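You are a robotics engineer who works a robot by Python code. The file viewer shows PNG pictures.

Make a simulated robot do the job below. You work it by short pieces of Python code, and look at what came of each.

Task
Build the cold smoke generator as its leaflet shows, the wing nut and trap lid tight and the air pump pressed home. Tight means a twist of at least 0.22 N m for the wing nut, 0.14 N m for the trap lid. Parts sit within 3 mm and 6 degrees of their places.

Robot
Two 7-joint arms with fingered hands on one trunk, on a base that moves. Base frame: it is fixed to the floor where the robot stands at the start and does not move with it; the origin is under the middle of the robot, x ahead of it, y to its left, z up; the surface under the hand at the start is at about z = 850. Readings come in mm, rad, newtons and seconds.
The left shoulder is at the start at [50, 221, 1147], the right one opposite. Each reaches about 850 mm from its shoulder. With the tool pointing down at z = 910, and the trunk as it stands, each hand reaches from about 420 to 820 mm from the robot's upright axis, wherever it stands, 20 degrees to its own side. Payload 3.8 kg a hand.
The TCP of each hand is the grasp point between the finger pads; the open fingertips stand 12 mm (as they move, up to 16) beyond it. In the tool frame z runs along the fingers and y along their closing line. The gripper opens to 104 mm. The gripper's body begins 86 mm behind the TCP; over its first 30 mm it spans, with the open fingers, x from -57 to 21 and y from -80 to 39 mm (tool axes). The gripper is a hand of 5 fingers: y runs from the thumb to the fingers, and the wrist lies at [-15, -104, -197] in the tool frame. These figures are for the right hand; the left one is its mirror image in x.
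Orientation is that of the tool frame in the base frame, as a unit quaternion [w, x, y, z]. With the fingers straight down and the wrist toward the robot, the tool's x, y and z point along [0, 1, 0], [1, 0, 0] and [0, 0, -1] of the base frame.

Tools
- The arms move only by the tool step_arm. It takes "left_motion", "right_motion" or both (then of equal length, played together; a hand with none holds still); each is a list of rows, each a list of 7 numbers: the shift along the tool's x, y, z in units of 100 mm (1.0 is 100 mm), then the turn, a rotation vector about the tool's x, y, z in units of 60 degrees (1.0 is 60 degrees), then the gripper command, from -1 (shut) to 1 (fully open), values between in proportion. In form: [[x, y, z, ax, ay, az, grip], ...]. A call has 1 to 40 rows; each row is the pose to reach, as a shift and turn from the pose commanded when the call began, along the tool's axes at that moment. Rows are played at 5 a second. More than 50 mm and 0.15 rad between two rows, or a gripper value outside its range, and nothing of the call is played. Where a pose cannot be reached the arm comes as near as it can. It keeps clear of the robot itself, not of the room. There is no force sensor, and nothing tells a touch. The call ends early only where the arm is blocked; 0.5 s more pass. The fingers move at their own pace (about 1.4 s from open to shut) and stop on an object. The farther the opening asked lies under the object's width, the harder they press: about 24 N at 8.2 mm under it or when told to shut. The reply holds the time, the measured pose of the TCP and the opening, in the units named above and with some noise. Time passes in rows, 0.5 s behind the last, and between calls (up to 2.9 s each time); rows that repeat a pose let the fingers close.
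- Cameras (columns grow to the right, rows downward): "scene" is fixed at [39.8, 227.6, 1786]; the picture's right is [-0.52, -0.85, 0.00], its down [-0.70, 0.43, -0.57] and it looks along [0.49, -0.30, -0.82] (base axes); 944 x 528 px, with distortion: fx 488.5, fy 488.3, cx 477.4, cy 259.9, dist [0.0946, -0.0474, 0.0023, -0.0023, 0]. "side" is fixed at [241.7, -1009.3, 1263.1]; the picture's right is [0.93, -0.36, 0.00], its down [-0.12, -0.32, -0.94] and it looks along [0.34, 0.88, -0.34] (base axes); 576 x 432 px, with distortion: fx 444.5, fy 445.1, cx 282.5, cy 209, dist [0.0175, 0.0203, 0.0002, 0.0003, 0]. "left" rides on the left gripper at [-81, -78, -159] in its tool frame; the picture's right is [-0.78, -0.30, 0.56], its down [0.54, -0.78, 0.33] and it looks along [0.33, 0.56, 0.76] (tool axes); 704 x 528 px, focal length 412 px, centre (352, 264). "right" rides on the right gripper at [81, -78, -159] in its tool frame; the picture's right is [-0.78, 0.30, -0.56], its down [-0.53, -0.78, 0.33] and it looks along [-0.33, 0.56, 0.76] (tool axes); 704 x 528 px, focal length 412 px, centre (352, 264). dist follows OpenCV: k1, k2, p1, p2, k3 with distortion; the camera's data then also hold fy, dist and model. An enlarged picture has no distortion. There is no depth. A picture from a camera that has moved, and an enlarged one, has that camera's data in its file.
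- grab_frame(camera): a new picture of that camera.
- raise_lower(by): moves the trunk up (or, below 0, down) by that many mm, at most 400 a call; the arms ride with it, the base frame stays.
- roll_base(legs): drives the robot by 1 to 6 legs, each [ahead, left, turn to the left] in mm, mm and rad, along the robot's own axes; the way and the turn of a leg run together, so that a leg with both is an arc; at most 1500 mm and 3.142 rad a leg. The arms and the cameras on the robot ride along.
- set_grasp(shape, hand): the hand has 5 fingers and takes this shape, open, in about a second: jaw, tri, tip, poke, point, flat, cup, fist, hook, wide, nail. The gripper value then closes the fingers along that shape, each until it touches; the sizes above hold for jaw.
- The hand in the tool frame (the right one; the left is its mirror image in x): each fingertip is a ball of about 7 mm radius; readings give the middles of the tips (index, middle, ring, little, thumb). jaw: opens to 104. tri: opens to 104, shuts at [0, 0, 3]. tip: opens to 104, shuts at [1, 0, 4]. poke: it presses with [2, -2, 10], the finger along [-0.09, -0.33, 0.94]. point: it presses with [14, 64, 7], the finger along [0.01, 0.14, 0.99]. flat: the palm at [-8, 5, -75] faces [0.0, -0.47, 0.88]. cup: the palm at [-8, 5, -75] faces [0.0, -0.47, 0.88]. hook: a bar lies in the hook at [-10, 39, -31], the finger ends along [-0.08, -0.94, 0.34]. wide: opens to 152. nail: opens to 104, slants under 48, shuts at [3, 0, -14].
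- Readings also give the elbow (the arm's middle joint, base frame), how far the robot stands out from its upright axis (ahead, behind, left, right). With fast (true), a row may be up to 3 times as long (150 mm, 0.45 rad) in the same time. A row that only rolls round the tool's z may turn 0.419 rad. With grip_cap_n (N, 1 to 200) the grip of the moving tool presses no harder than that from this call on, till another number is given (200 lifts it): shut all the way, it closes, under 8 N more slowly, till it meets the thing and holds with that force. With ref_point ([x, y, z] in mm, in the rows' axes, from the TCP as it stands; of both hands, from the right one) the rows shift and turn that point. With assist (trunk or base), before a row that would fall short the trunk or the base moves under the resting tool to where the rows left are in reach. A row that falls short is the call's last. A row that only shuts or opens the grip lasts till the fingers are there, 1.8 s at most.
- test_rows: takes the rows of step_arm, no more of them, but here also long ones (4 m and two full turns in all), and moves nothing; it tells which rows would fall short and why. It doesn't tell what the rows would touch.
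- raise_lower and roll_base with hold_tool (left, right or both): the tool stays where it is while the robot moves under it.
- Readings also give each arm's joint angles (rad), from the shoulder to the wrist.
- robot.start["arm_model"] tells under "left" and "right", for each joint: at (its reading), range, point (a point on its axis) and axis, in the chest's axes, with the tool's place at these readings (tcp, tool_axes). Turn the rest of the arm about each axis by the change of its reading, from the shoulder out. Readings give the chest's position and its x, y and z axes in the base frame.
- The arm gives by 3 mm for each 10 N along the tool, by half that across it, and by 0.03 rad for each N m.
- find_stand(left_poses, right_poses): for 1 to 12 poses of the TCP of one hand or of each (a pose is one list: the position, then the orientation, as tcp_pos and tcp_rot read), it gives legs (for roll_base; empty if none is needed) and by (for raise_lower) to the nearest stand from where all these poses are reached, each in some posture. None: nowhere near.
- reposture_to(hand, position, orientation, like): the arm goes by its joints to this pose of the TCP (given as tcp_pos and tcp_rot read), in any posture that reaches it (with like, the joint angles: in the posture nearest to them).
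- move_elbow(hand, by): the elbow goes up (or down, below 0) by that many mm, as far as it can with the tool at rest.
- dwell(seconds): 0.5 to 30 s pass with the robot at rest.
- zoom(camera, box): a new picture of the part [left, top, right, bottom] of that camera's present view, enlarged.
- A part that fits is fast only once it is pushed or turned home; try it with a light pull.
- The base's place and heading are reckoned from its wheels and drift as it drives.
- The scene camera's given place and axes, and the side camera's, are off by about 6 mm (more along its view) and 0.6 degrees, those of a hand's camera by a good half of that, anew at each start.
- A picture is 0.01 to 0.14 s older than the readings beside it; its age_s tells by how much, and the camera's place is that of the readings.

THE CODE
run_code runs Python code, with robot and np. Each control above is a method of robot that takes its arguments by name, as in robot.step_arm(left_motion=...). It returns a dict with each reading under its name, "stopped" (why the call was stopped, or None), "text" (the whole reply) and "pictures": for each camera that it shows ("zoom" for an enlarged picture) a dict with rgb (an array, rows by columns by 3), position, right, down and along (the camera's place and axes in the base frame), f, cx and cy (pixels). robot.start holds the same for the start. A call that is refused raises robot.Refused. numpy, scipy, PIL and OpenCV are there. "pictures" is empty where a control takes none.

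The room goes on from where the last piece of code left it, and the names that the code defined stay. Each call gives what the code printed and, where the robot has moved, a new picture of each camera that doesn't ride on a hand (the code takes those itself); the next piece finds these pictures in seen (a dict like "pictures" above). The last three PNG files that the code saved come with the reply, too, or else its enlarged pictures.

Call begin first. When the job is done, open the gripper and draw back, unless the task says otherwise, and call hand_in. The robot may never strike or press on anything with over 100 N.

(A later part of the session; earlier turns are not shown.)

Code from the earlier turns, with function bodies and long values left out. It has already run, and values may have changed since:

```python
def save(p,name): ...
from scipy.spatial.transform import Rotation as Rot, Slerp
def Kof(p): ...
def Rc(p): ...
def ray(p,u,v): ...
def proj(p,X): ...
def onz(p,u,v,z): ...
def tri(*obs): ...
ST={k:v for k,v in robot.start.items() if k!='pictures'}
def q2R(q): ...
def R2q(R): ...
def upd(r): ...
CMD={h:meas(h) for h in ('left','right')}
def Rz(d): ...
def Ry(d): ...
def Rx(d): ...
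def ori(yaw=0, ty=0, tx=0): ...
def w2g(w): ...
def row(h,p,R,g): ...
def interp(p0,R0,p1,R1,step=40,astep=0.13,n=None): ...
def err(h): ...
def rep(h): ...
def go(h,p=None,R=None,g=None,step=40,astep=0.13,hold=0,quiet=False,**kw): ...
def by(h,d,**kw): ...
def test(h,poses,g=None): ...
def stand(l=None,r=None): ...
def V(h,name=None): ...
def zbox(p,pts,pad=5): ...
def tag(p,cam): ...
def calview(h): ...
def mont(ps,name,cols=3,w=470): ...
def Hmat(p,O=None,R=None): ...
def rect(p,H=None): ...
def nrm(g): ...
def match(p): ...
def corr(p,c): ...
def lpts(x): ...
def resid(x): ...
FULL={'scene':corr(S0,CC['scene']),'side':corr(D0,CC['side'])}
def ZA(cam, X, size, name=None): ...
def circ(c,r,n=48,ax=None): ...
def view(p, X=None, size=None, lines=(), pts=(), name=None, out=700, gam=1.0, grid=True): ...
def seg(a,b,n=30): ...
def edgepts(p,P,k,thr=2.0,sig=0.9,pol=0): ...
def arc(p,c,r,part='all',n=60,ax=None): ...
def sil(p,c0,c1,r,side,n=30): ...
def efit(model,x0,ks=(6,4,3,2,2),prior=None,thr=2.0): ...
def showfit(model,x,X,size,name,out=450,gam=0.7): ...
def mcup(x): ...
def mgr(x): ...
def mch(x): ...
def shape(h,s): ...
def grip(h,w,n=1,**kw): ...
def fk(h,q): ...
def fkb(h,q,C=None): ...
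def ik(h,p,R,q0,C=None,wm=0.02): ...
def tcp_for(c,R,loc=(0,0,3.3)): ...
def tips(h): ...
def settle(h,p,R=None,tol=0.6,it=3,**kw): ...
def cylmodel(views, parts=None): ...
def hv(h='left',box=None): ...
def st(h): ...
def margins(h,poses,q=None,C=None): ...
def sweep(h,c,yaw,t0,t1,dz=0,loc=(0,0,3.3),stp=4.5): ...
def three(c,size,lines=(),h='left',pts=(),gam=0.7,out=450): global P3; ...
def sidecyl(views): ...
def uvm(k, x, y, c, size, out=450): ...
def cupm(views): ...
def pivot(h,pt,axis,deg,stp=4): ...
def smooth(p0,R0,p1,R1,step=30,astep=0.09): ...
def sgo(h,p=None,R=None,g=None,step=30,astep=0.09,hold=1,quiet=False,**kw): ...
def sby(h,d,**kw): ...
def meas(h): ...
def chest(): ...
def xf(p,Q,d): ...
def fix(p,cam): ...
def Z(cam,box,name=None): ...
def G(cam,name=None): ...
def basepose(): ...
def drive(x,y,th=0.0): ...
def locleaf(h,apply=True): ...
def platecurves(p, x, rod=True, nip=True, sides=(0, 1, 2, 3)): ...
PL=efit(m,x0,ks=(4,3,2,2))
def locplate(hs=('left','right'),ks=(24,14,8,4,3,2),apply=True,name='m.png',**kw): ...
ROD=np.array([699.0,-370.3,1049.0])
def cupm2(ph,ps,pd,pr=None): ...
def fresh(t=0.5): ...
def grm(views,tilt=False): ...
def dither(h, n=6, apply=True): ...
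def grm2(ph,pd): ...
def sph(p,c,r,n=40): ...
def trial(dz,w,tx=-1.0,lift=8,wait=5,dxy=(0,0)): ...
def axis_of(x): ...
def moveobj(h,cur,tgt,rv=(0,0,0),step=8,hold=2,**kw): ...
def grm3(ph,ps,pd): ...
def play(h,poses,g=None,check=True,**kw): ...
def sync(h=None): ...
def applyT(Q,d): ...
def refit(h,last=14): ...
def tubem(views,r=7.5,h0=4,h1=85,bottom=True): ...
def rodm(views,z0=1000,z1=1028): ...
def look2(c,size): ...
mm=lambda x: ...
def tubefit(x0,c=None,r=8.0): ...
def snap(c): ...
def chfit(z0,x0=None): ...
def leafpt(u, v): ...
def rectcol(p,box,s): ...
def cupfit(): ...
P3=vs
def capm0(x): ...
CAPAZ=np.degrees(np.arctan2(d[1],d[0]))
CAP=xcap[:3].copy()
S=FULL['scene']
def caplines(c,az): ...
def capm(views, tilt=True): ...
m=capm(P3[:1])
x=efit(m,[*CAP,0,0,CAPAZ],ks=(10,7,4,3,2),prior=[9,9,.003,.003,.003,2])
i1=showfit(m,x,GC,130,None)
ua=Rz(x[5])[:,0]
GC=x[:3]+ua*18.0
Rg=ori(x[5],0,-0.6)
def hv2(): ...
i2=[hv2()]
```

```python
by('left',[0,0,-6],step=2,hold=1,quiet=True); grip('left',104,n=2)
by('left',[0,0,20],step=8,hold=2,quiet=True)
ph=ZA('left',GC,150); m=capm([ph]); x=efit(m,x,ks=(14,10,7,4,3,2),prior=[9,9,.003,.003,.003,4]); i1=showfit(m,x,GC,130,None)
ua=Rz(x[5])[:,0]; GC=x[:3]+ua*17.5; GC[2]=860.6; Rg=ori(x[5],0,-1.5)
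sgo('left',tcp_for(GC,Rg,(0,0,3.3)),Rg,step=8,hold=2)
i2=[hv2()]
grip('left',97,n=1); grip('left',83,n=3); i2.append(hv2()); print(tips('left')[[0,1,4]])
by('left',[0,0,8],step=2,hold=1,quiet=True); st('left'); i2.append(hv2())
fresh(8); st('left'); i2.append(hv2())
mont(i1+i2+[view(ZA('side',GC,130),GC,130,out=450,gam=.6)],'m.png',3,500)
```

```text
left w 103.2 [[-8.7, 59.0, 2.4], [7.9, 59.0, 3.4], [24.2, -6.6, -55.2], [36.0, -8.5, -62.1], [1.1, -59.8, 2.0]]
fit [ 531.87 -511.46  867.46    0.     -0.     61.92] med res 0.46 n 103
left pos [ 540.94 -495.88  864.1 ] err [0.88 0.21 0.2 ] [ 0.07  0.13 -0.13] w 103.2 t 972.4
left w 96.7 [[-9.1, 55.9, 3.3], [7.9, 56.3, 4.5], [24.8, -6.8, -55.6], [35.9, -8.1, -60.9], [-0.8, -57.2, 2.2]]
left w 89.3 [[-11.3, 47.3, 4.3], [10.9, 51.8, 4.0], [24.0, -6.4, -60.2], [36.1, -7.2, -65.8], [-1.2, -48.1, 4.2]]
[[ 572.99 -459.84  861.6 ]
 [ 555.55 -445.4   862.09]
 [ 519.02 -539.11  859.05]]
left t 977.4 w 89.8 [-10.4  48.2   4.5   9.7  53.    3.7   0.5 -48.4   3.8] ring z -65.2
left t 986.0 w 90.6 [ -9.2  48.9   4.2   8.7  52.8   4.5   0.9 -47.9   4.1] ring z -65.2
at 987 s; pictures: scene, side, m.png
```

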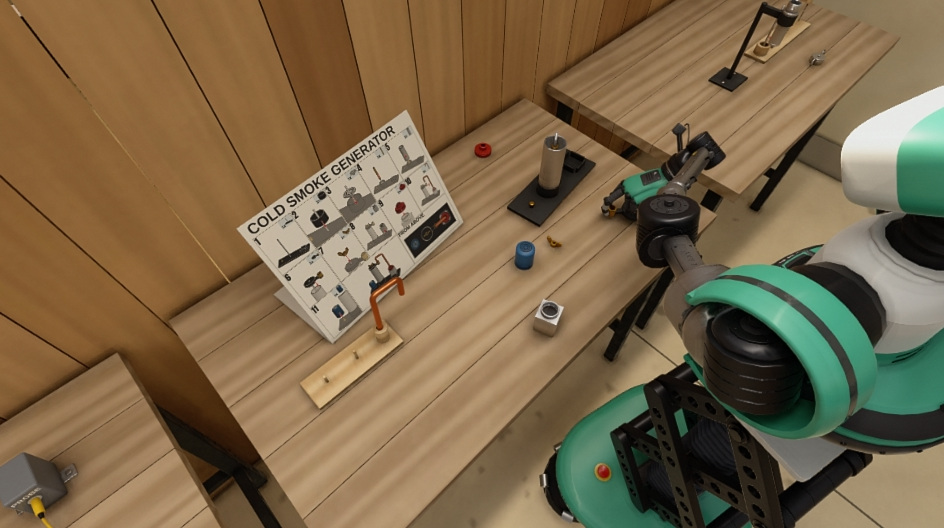

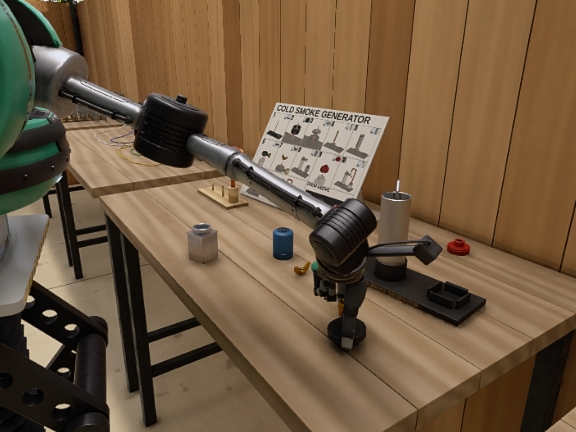

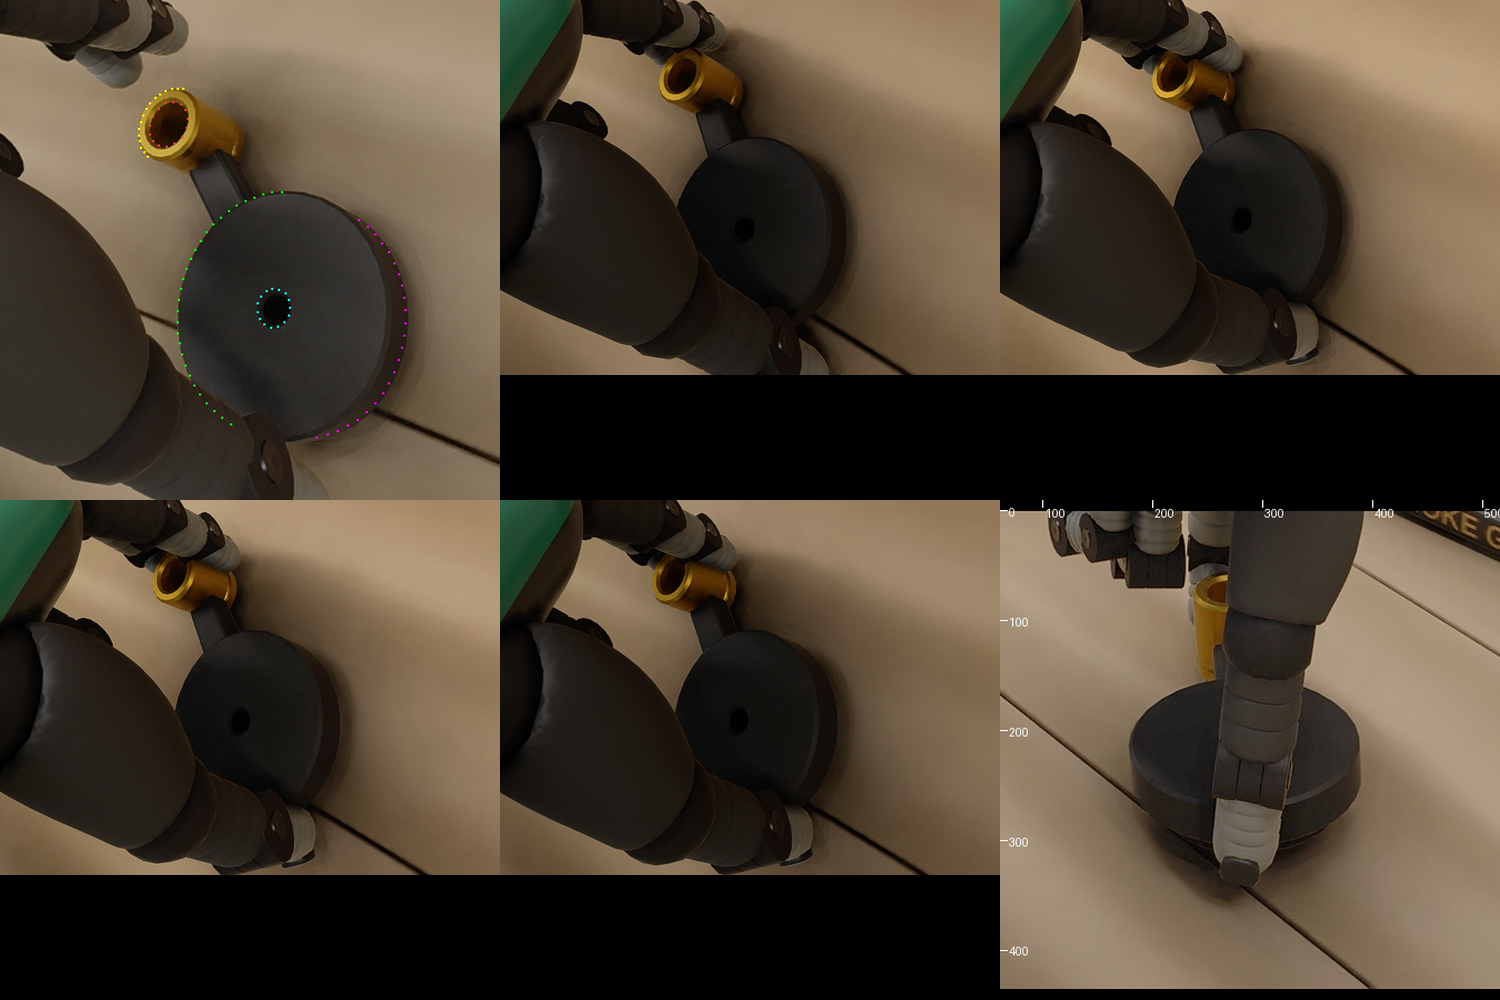

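```python
ph=ZA('left',GC,150); pd=ZA('side',GC,130)
def capm2(ph,others):
    def m(x):
        A=Rot.from_rotvec(np.radians([x[3],x[4],0])).as_matrix()@Rz(x[5]); c=np.array(x[:3]); n=A[:,2]; s=c+A[:,0]*56.1+n*9.1; p=ph
        o=[(p,arc(p,c-n*0.5,28.6,(90,170),ax=A,n=20)),(p,arc(p,c-n*11.4,28.6,(-10,70),ax=A,n=20)),(p,arc(p,c,4.5,'all',ax=A,n=16)),(p,arc(p,s-n*0.7,10.75,(170,280),ax=A,n=14)),(p,arc(p,s,6.4,(200,400),ax=A,n=14)),(p,sil(p,s-n*2,s-n*22,10.8,-1,10))]
        for p in others: o+=[(p,arc(p,c-n*0.5,28.6,'back',ax=A,n=30)),(p,arc(p,c-n*11.4,28.6,'front',ax=A,n=30))]
        return o
    return m
m=capm2(ph,[pd]); best=None
for roll in (0,6,12):
    rv=ua*-roll
    x1=efit(m,[*(x[:3]+ua*3+[0,0,7]),rv[0],rv[1],x[5]],ks=(12,8,6,4,3,2))
    f=np.mean([np.mean(np.abs(((proj(p,P)-e)*n).sum(1))<1.0) for p,P in m(x1) for e,n,ok in [edgepts(p,P,4)]]); print(f)
    if best is None or f>best[0]: best=(f,x1)
xs=best[1]; showfit(m,xs,GC+[0,0,8],130,'m.png',out=650,gam=.55)
```

```text
fit [ 531.86 -508.33  873.47   -1.19   -4.     64.4 ] med res 0.5 n 134
0.5348214285714286
fit [ 531.85 -508.34  873.46   -1.26   -3.94   64.55] med res 0.51 n 134
0.5520833333333333
fit [ 531.88 -508.31  873.41   -1.17   -4.06   64.42] med res 0.56 n 136
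0.5212797619047619
at 990 s; pictures: m.png
```

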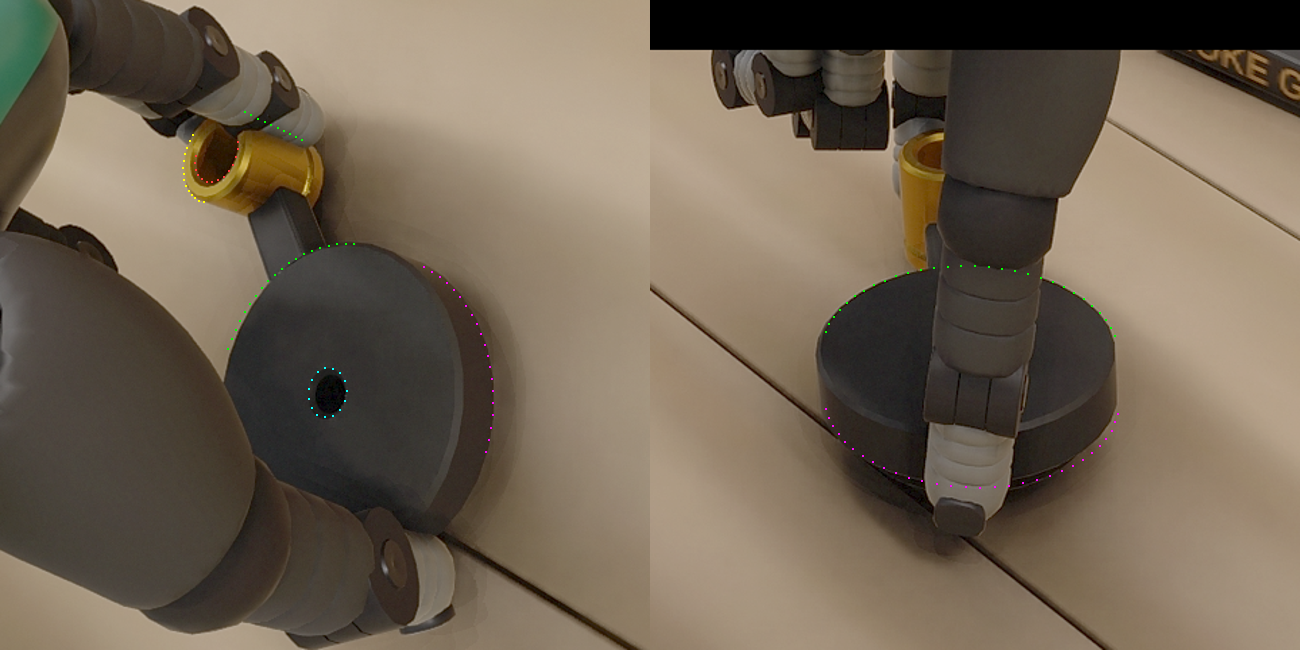

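```python
p0,R0=CMD['left']; pm,Rm=meas('left')
capA=lambda x:Rot.from_rotvec(np.radians([x[3],x[4],0])).as_matrix()@Rz(x[5])
LOC=R0.T@(xs[:3]-[0,0,0]-p0); LA=R0.T@capA(xs); print(LOC)
def cap_pose(c,az): R=Rz(az)@LA.T; return np.array(c,float)-R@LOC,R
sby('left',[0,0,90],step=20,hold=0); st('left'); ims=[hv2()]
sgo('left',*cap_pose([570,-470,1085],30),step=25,hold=0); st('left'); ims.append(hv2())
sgo('left',*cap_pose([640,-410,1090],-30),step=25,hold=0); st('left')
sgo('left',*cap_pose([ROD[0],ROD[1],1078],PL[2]),step=20,hold=2); st('left'); ims.append(hv2()); refit('left',6); print(ST['left_elbow'])
c=np.array([*ROD[:2],1078.]); cc=c+Rz(PL[2])[:,0]*15
mont(ims+three(cc,130,caplines(c,PL[2])+[circ(ROD,3)],out=500,gam=.6),'m.png',3,500)
```

```text
[  1.48 -14.62  -1.95]
left pos [ 539.14 -496.69  963.6 ] err [-0.92 -0.6   1.7 ] [ 0.15 -0.01 -0.13] w 90.5 t 993.8
left t 993.8 w 90.5 [ -9.2  48.9   4.2   8.7  52.8   4.5   0.6 -47.7   4.2] ring z -65.2
left pos [ 583.89 -465.17 1084.2 ] err [ 0.25 -0.69  1.05] [ 0.04 -0.14  0.13] w 90.5 t 997.2
left t 997.2 w 90.5 [ -9.2  48.9   4.2   8.7  52.8   4.5   0.6 -47.7   4.2] ring z -65.2
left pos [ 651.75 -417.73 1088.9 ] err [0.15 1.32 0.75] [ 0.08 -0.18 -0.01] w 90.7 t 1002.1
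left t 1002.1 w 90.7 [ -9.2  48.9   4.2   8.5  54.    5.   -1.1 -47.7   4.5] ring z -65.2
left pos [ 702.68 -383.07 1077.1 ] err [0.26 1.54 0.95] [-0.26 -0.03  0.27] w 90.3 t 1005.7
left t 1005.7 w 90.3 [ -9.2  48.9   4.2   8.   54.3   3.2  -1.1 -47.7   4.5] ring z -65.2
refit left 6 [ 0.05  0.48  0.91 -0.01 -0.04  0.07]
[380.1, -133.1, 1230.2]
at 1008 s; pictures: scene, side, m.png
```

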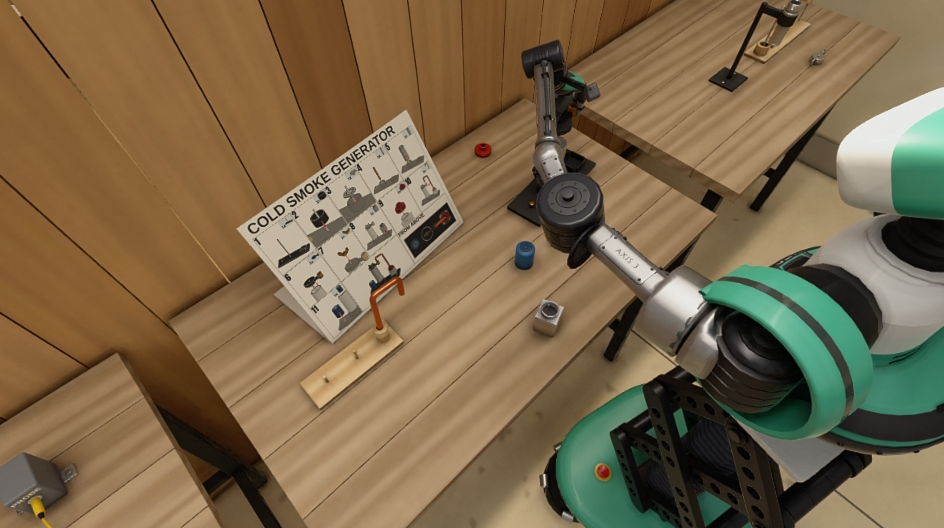

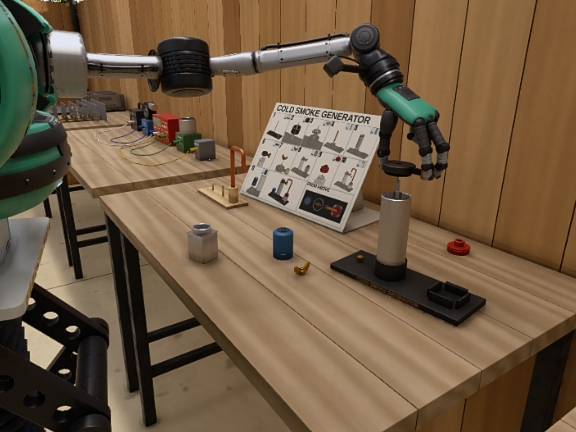

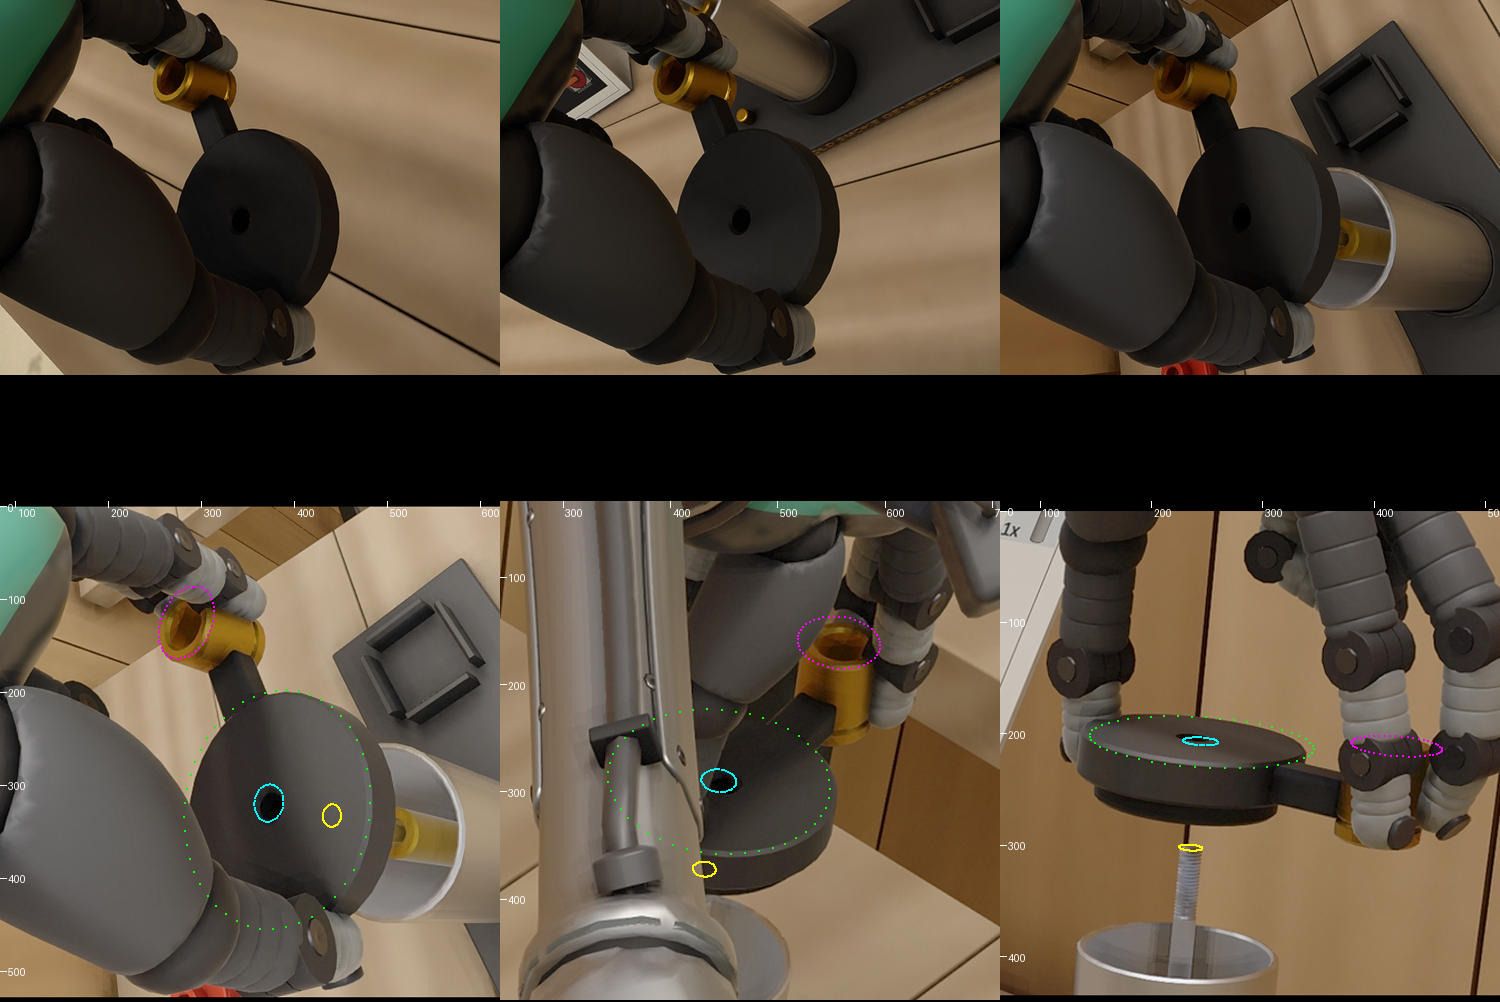

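```python
def capm3(ph,ps,pd):
    def m(x):
        A=capA(x); c=np.array(x[:3]); n=A[:,2]; s=c+A[:,0]*56.1+n*9.1; p=ph
        o=[(p,arc(p,c-n*0.5,28.6,(90,170),ax=A,n=20)),(p,arc(p,c-n*11.2,28.6,(-10,70),ax=A,n=20)),(p,arc(p,c,4.5,'all',ax=A,n=16)),(p,arc(p,s-n*0.7,10.75,(200,300),ax=A,n=14)),(p,sil(p,s-n*2,s-n*22,10.8,1,10))]
        p=pd; o+=[(p,arc(p,c-n*0.2,28.0,(95,240),ax=A,n=30)),(p,arc(p,c-n*17.3,23.3,'front',ax=A,n=30)),(p,sil(p,c-n*2,c-n*10,28.6,-1,8)),(p,arc(p,s-n*26.3,10.5,(-80,-20),ax=A,n=8))]
        p=ps; o+=[(p,arc(p,c-n*11.2,28.6,(0,70),ax=A,n=20)),(p,arc(p,c,4.5,(0,170),ax=A,n=10)),(p,sil(p,s-n*3,s-n*12,10.8,-1,8)),(p,arc(p,s-n*26.3,10.5,(0,60),ax=A,n=8))]
        return o
    return m
m=capm3(*P3); xs=efit(m,[*(c+[-1,0,0]),2,1,PL[2]],ks=(12,8,6,4,3,2)); showfit(m,xs,cc,120,'m.png',out=520,gam=.55)
print('hole bottom',xs[:3]-17.4*capA(xs)[:,2])
```

```text
fit [ 696.89 -369.92 1078.91    0.59    1.53  -66.25] med res 0.39 n 158
hole bottom [ 696.42 -369.74 1061.51]
at 1008 s; pictures: m.png
```

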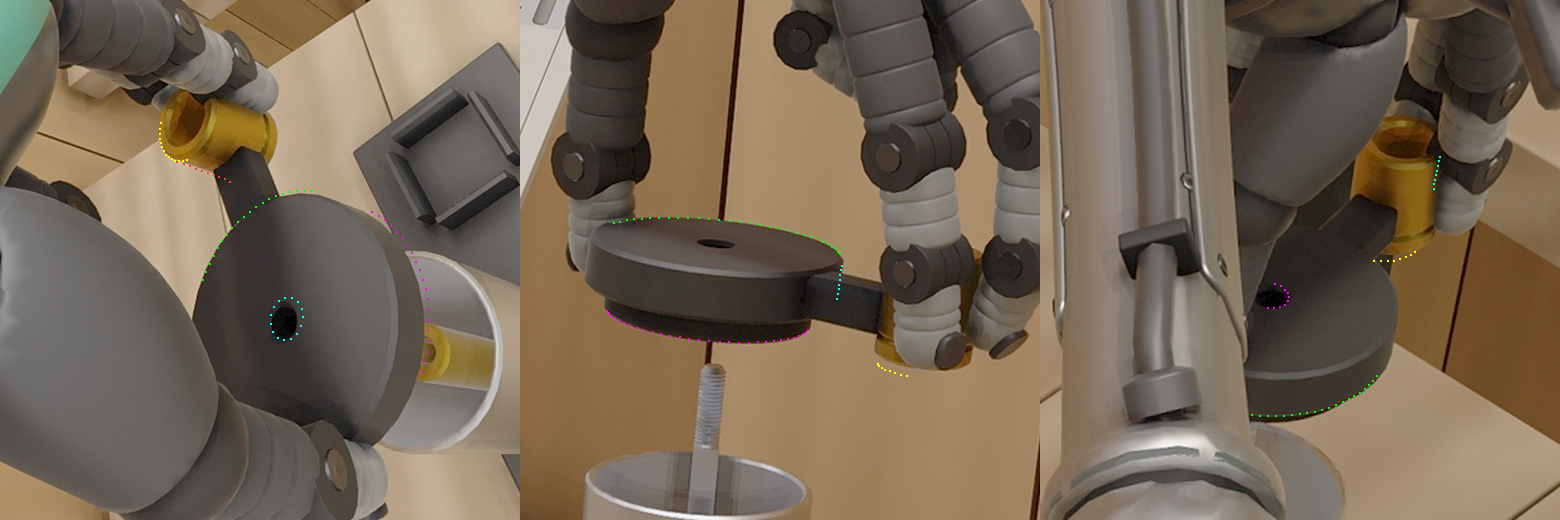

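```python
vs=look2([*ROD[:2],1010],110)
mr=lambda x:[(vs[1],arc(vs[1],[x[0],x[1],x[2]],26.2,'back')),(vs[1],sil(vs[1],[x[0],x[1],970],[x[0],x[1],1015],26.4,1)),(vs[1],sil(vs[1],[x[0],x[1],970],[x[0],x[1],1015],26.4,-1))]
CHT=efit(mr,[698.6,-370.4,1019.8],ks=(4,3,2),prior=[1,.01,1])
pf=G('left'); pz=ZA('left',[715,-410,900],330); c0=np.array([PL[0],PL[1],0])
def T(x): Q=Rz(x[2]); return Q,c0-Q@c0+np.r_[x[:2],0]
def m(x):
    Q,d=T(x); cs=[(pz,P) for _,P in platecurves(pz,PL,rod=False,nip=False,sides=(1,2))]+[(P3[0],arc(P3[0],CHT,24.6,(-60,45),n=30)),(pz,sil(pz,[*CHT[:2],910],[*CHT[:2],1010],26.4,1)),(pz,sil(pz,[*CHT[:2],910],[*CHT[:2],1010],26.4,-1))]
    return [(p,(P-d)@Q) for p,P in cs]
xl=efit(m,np.zeros(3),ks=(8,5,3,2)); showfit(m,xl,[715,-410,930],300,'m.png',out=650)
```

```text
fit [ 697.83 -370.4  1020.21] med res 0.27 n 115
fit [-1.48 -1.08 -1.2 ] med res 0.27 n 133
at 1011 s; pictures: m.png
```

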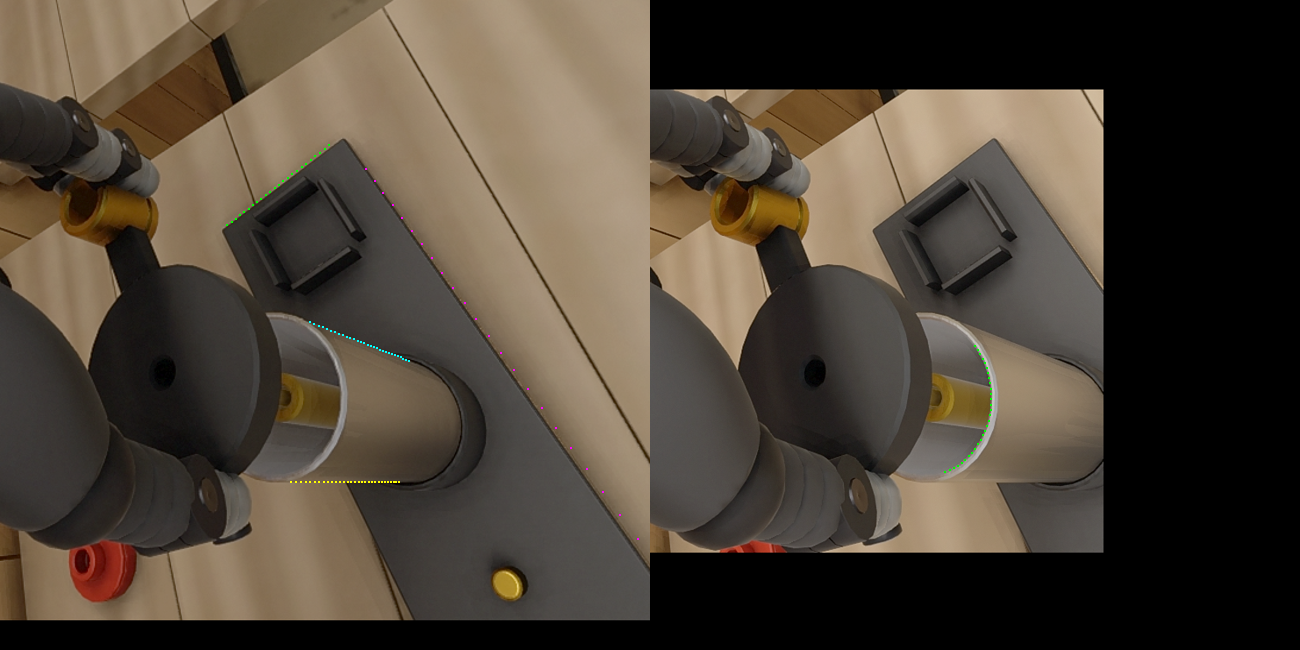

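```python
applyT(np.eye(3),np.array([-1.2,-0.6,0]))
def capm3(ph,ps,pd):
    def m(x):
        A=capA(x); c=np.array(x[:3]); n=A[:,2]; s=c+A[:,0]*56.1+n*9.1; p=ph
        o=[(p,arc(p,c-n*0.5,28.4,(90,170),ax=A,n=20)),(p,arc(p,c-n*10.5,28.4,(-10,70),ax=A,n=20)),(p,arc(p,c,4.4,'all',ax=A,n=16)),(p,arc(p,s-n*0.7,10.6,(200,300),ax=A,n=14)),(p,sil(p,s-n*2,s-n*12,10.7,1,8))]
        p=pd; o+=[(p,arc(p,c-n*0.2,28.0,(95,240),ax=A,n=30)),(p,arc(p,c-n*17.3,23.3,'front',ax=A,n=30)),(p,sil(p,c-n*2,c-n*9,28.6,-1,8))]
        p=ps; o+=[(p,arc(p,c-n*10.5,28.6,(0,85),ax=A,n=24)),(p,arc(p,c,4.4,(0,170),ax=A,n=10)),(p,sil(p,s-n*2,s-n*12,10.8,-1,8)),(p,sil(p,s-n*2,s-n*10,10.8,1,8))]
        return o
    return m
three(cc,130); m=capm3(*P3); xs=efit(m,xs,ks=(8,6,4,3,2)); ims=showfit(m,xs,cc,120,None,out=520,gam=.55)
hb=xs[:3]-17.4*capA(xs)[:,2]; print(hb)
moveobj('left',hb,[*ROD[:2],1052],[-xs[3],-xs[4],PL[2]-xs[5]],step=4)
cc=cc-[0,0,9]; three(cc,130); m=capm3(*P3); xs=efit(m,[*ROD[:2],1069.4,0,0,PL[2]],ks=(8,6,4,3,2)); ims+=showfit(m,xs,cc,120,None,out=520,gam=.55)
hb=xs[:3]-17.4*capA(xs)[:,2]; print(hb); mont(ims,'m.png',3,520)
```

```text
fit [ 696.45 -370.45 1079.07    0.39    1.58  -67.04] med res 0.4 n 164
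[ 695.97 -370.34 1061.68]
fit [ 699.35 -371.34 1068.32   -0.42   -0.03  -68.54] med res 0.56 n 161
[ 699.36 -371.46 1050.92]
at 1019 s; pictures: scene, side, m.png
```

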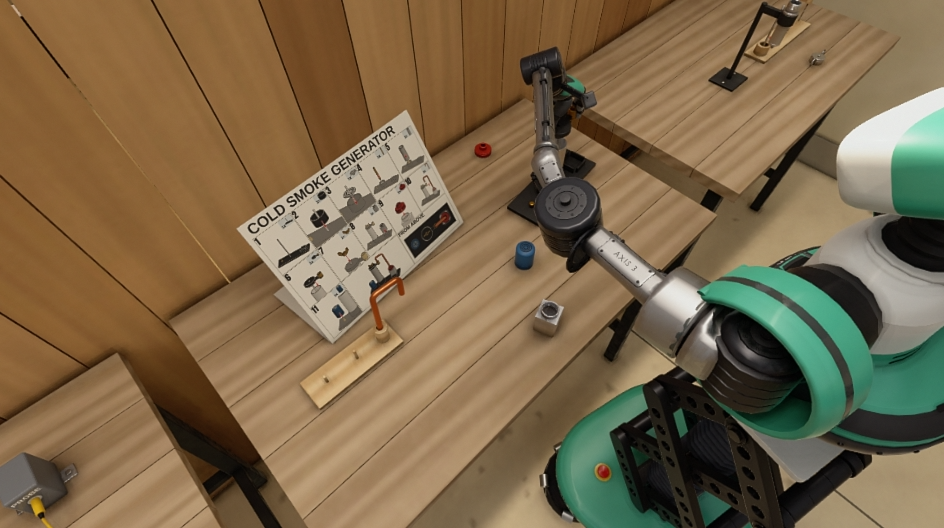

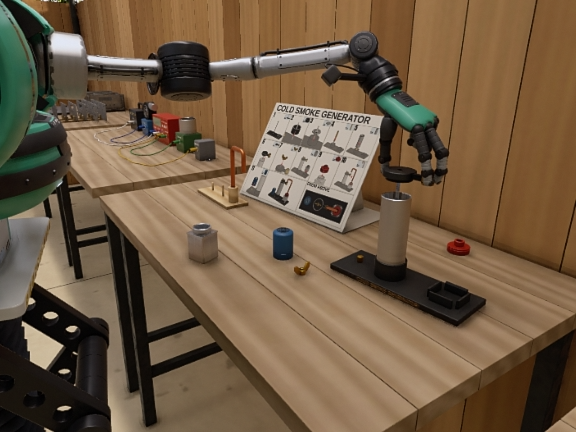

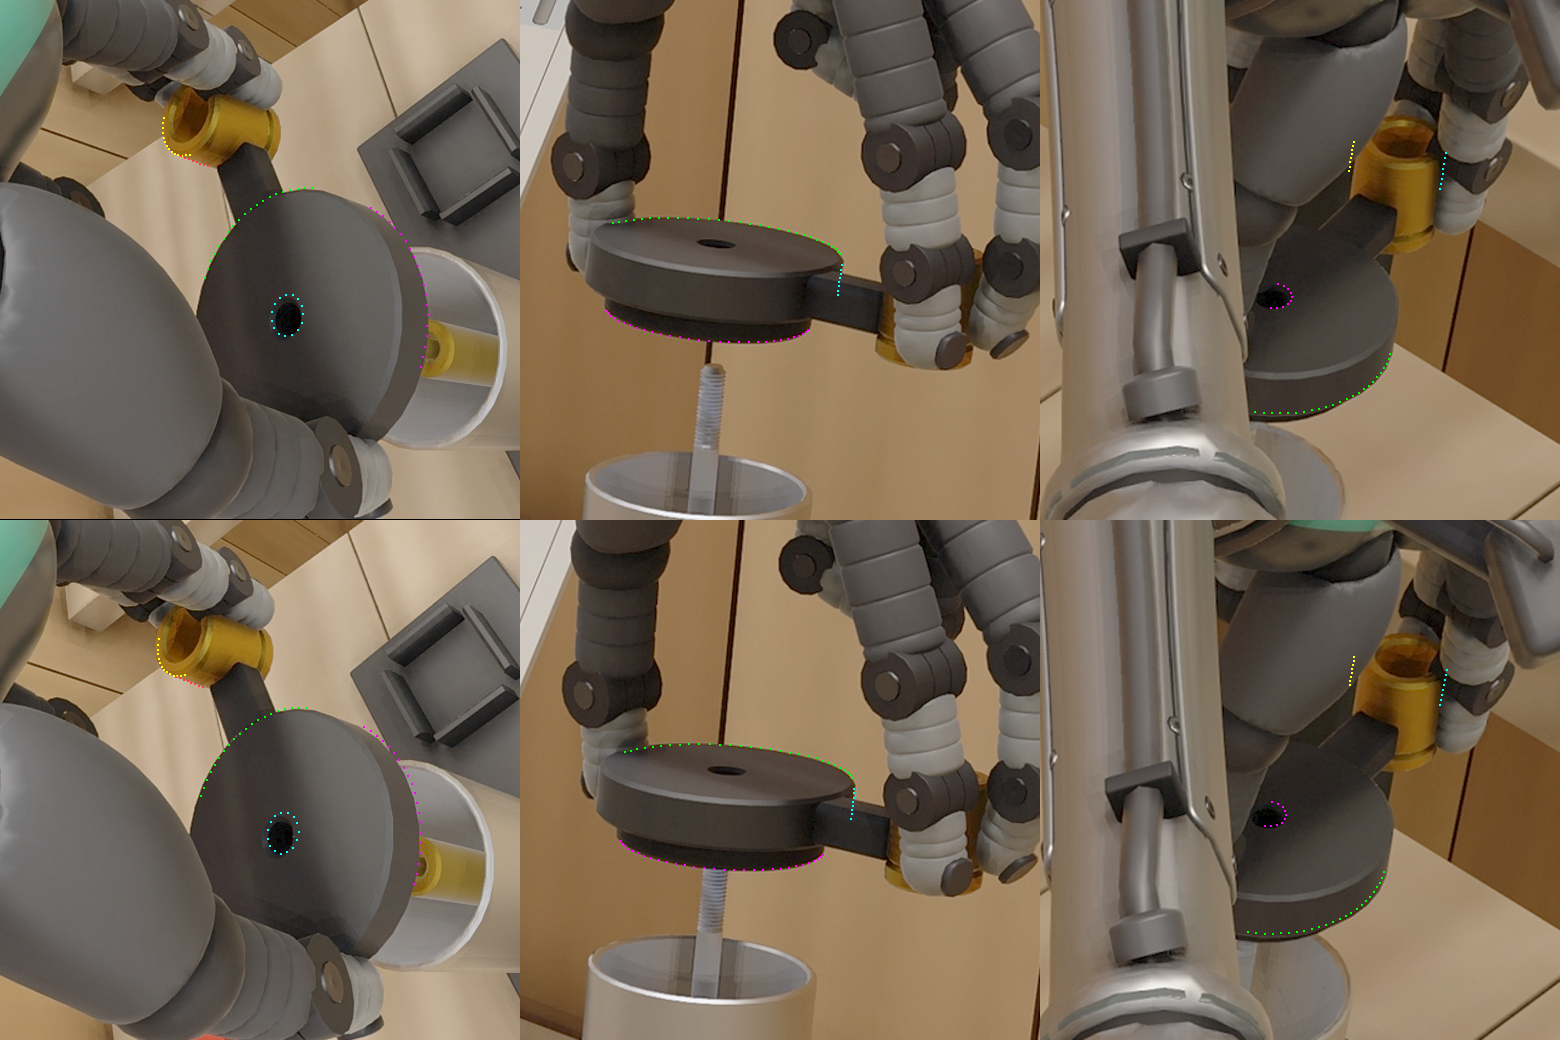

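```python
by('left',[-0.6,1.0,0.5],hold=2,quiet=True)
by('left',[0,0,-8],step=1.3,hold=1)
c=np.array([*ROD[:2],1050.])
ims=[view(ZA('side',c,100),c,90,out=500,gam=.6)]
if err('left')[0][2]<2.5:
    by('left',[0,0,-15],step=2,hold=1); st('left')
    ims+=[view(ZA('side',c,100),c-[0,0,8],90,out=500,gam=.6),hv2()]
mont(ims,'m.png',3,500)
```

```text
left pos [ 703.28 -384.86 1059.4 ] err [ 0.39 -1.13 -0.71] [-0.34  0.    0.04] w 91.0 t 1024.4
left pos [ 703.68 -383.86 1046.2 ] err [ 0.79 -0.13  1.09] [-0.31 -0.11 -0.07] w 90.9 t 1027.2
left t 1027.2 w 90.9 [ -8.3  48.9   5.4   9.2  55.    4.2  -1.1 -47.7   4.5] ring z -65.2
at 1028 s; pictures: scene, side, m.png
```

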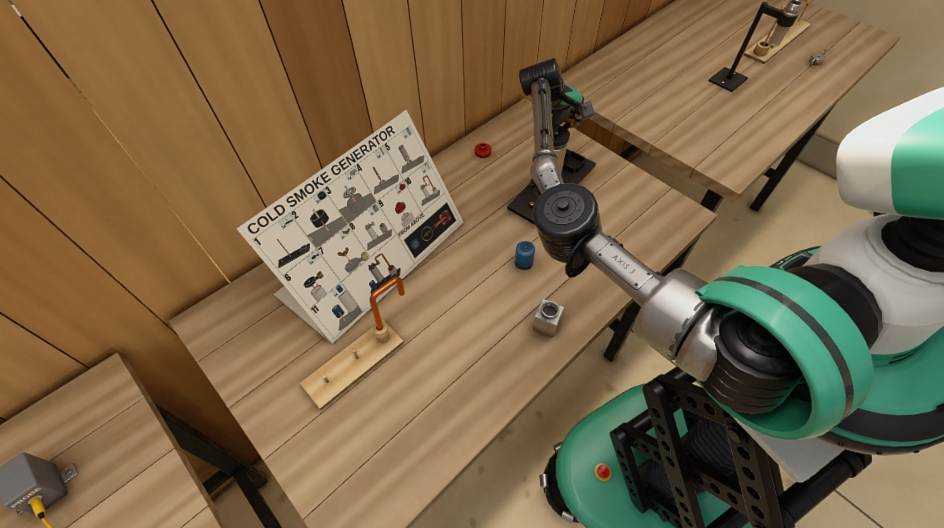

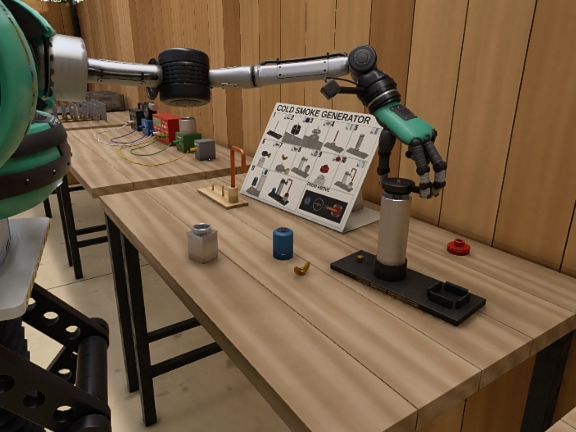

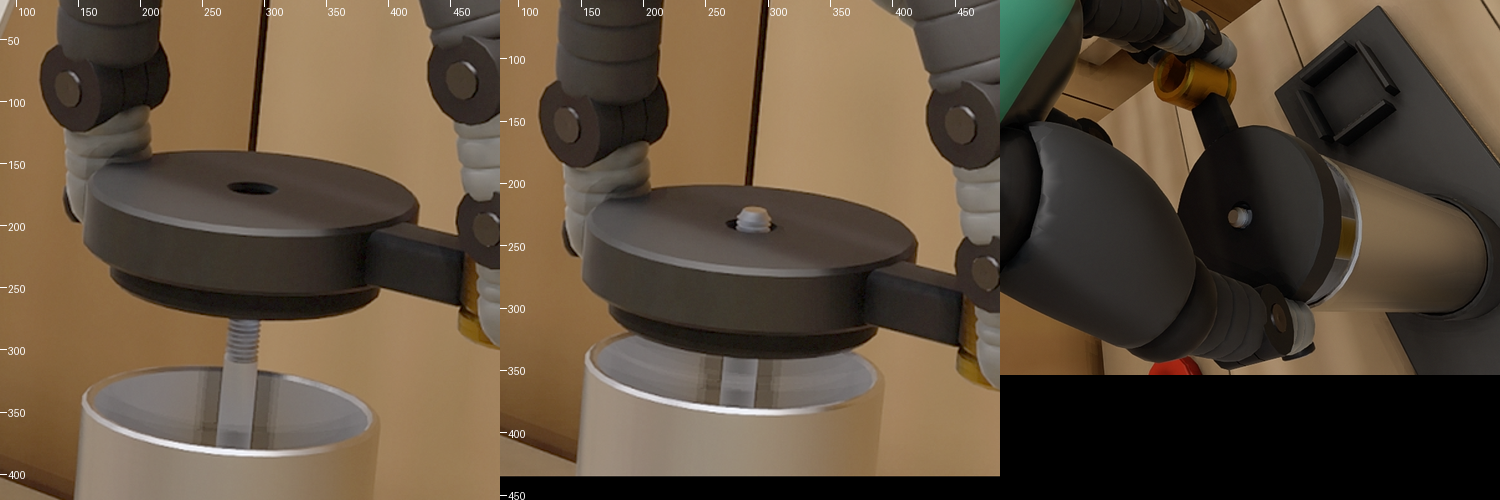

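```python
by('left',[-0.3,0,-11],step=1.5,hold=1)
c=np.array([*ROD[:2],1030.]); ims=[view(ZA('side',c,100),c,90,out=500,gam=.6)]
if err('left')[0][2]<2.5:
    by('left',[0,0,-4],step=1.3,hold=1); st('left')
ims+=[view(ZA('side',c,100),c,90,[circ([*ROD[:2],1031.5],28.2)],out=500,gam=.6),hv2()]
mont(ims,'m.png',3,500)
```

```text
left pos [ 702.58 -383.17 1033.4 ] err [-0.02  0.56 -0.71] [-0.32 -0.11  0.04] w 90.9 t 1032.5
left pos [ 703.38 -384.36 1029.9 ] err [ 0.79 -0.63 -0.21] [-0.31 -0.11 -0.07] w 90.9 t 1034.6
left t 1034.6 w 90.9 [ -9.8  50.1   5.3   8.   54.3   3.3  -0.4 -45.9   4.1] ring z -65.2
at 1036 s; pictures: scene, side, m.png
```

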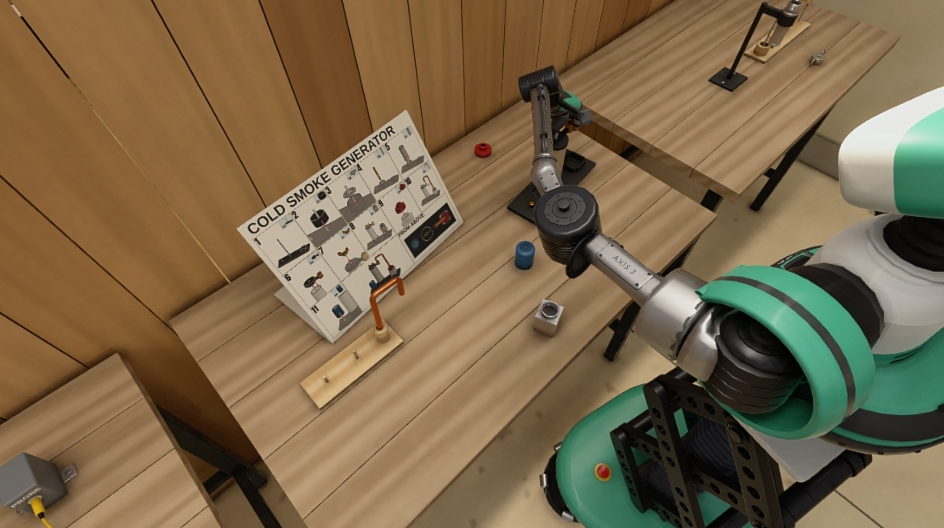

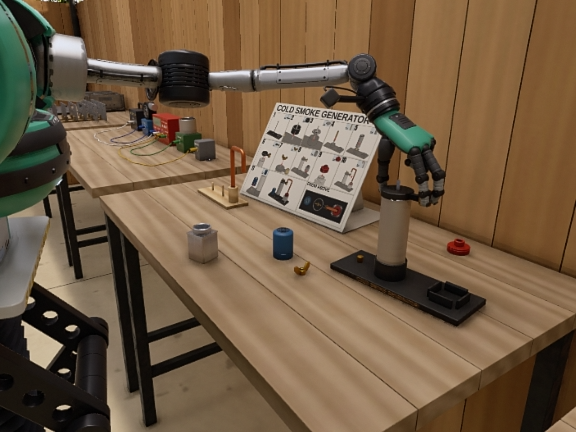

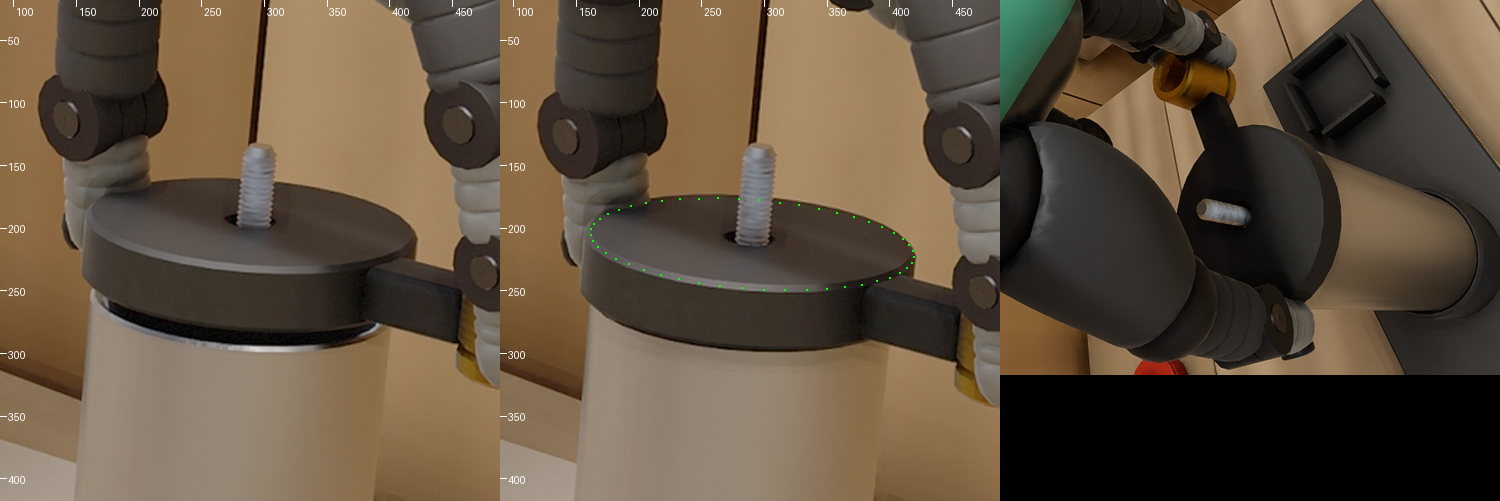

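```python
by('left',[0,0,-0.7],quiet=True); grip('left',104,n=2)
sby('left',[0,0,90],step=20)
sgo('left',[480,-60,1180],ori(-20),step=40)
def capcheck(name='m.png',x0=None):
    cc=np.array([*ROD[:2],1031.])+Rz(PL[2])[:,0]*18; vs=look2(cc,120)
    def m(x):
        c=np.array(x[:3]); s=np.array(x[3:6]); o=[]
        for p in vs: o+=[(p,arc(p,c-[0,0,0.4],28.3,'back',n=30)),(p,arc(p,s-[0,0,0.6],10.6,'back',n=20)),(p,arc(p,s,6.4,'all',n=20)),(p,sil(p,s-[0,0,2],s-[0,0,20],10.8,-1,12))]
        return o
    x=efit(m,[*ROD[:2],1031.5,*(np.r_[ROD[:2],1040.6]+Rz(PL[2])[:,0]*56.1)] if x0 is None else x0,ks=(12,8,5,3,2)); d=x[3:5]-ROD[:2]
    print('socket az',np.degrees(np.arctan2(d[1],d[0])),'r',np.linalg.norm(d),'plate az',PL[2]); return x,showfit(m,x,cc,120,name,out=500,gam=.6)
xk,ims=capcheck(None)
NUT=np.array([553,-285,860.]); vn=look2(NUT,70)
mont(ims+[view(p,NUT,60,out=500,gam=.7) for p in vn],'m.png',2,560)
```

```text
left w 96.4 [[-9.2, 57.7, 1.9], [8.4, 58.9, 4.2], [24.8, -7.0, -54.6], [36.3, -8.7, -61.8], [-0.4, -59.8, 2.0]]
left pos [ 702.78 -384.27 1118.2 ] err [ 0.19 -0.54 -1.21] [-0.34  0.    0.04] w 96.4 t 1046.3
left pos [ 480.46  -60.27 1179.7 ] err [ 0.46 -0.27 -0.3 ] [-0.28 -0.2  -0.08] w 96.4 t 1050.6
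fit [ 698.39 -370.36 1032.88  718.67 -422.24 1041.92] med res 0.33 n 155
socket az -69.26284145934756 r 55.53907404266953 plate az -68.65013355585442
at 1053 s; pictures: scene, side, m.png
```

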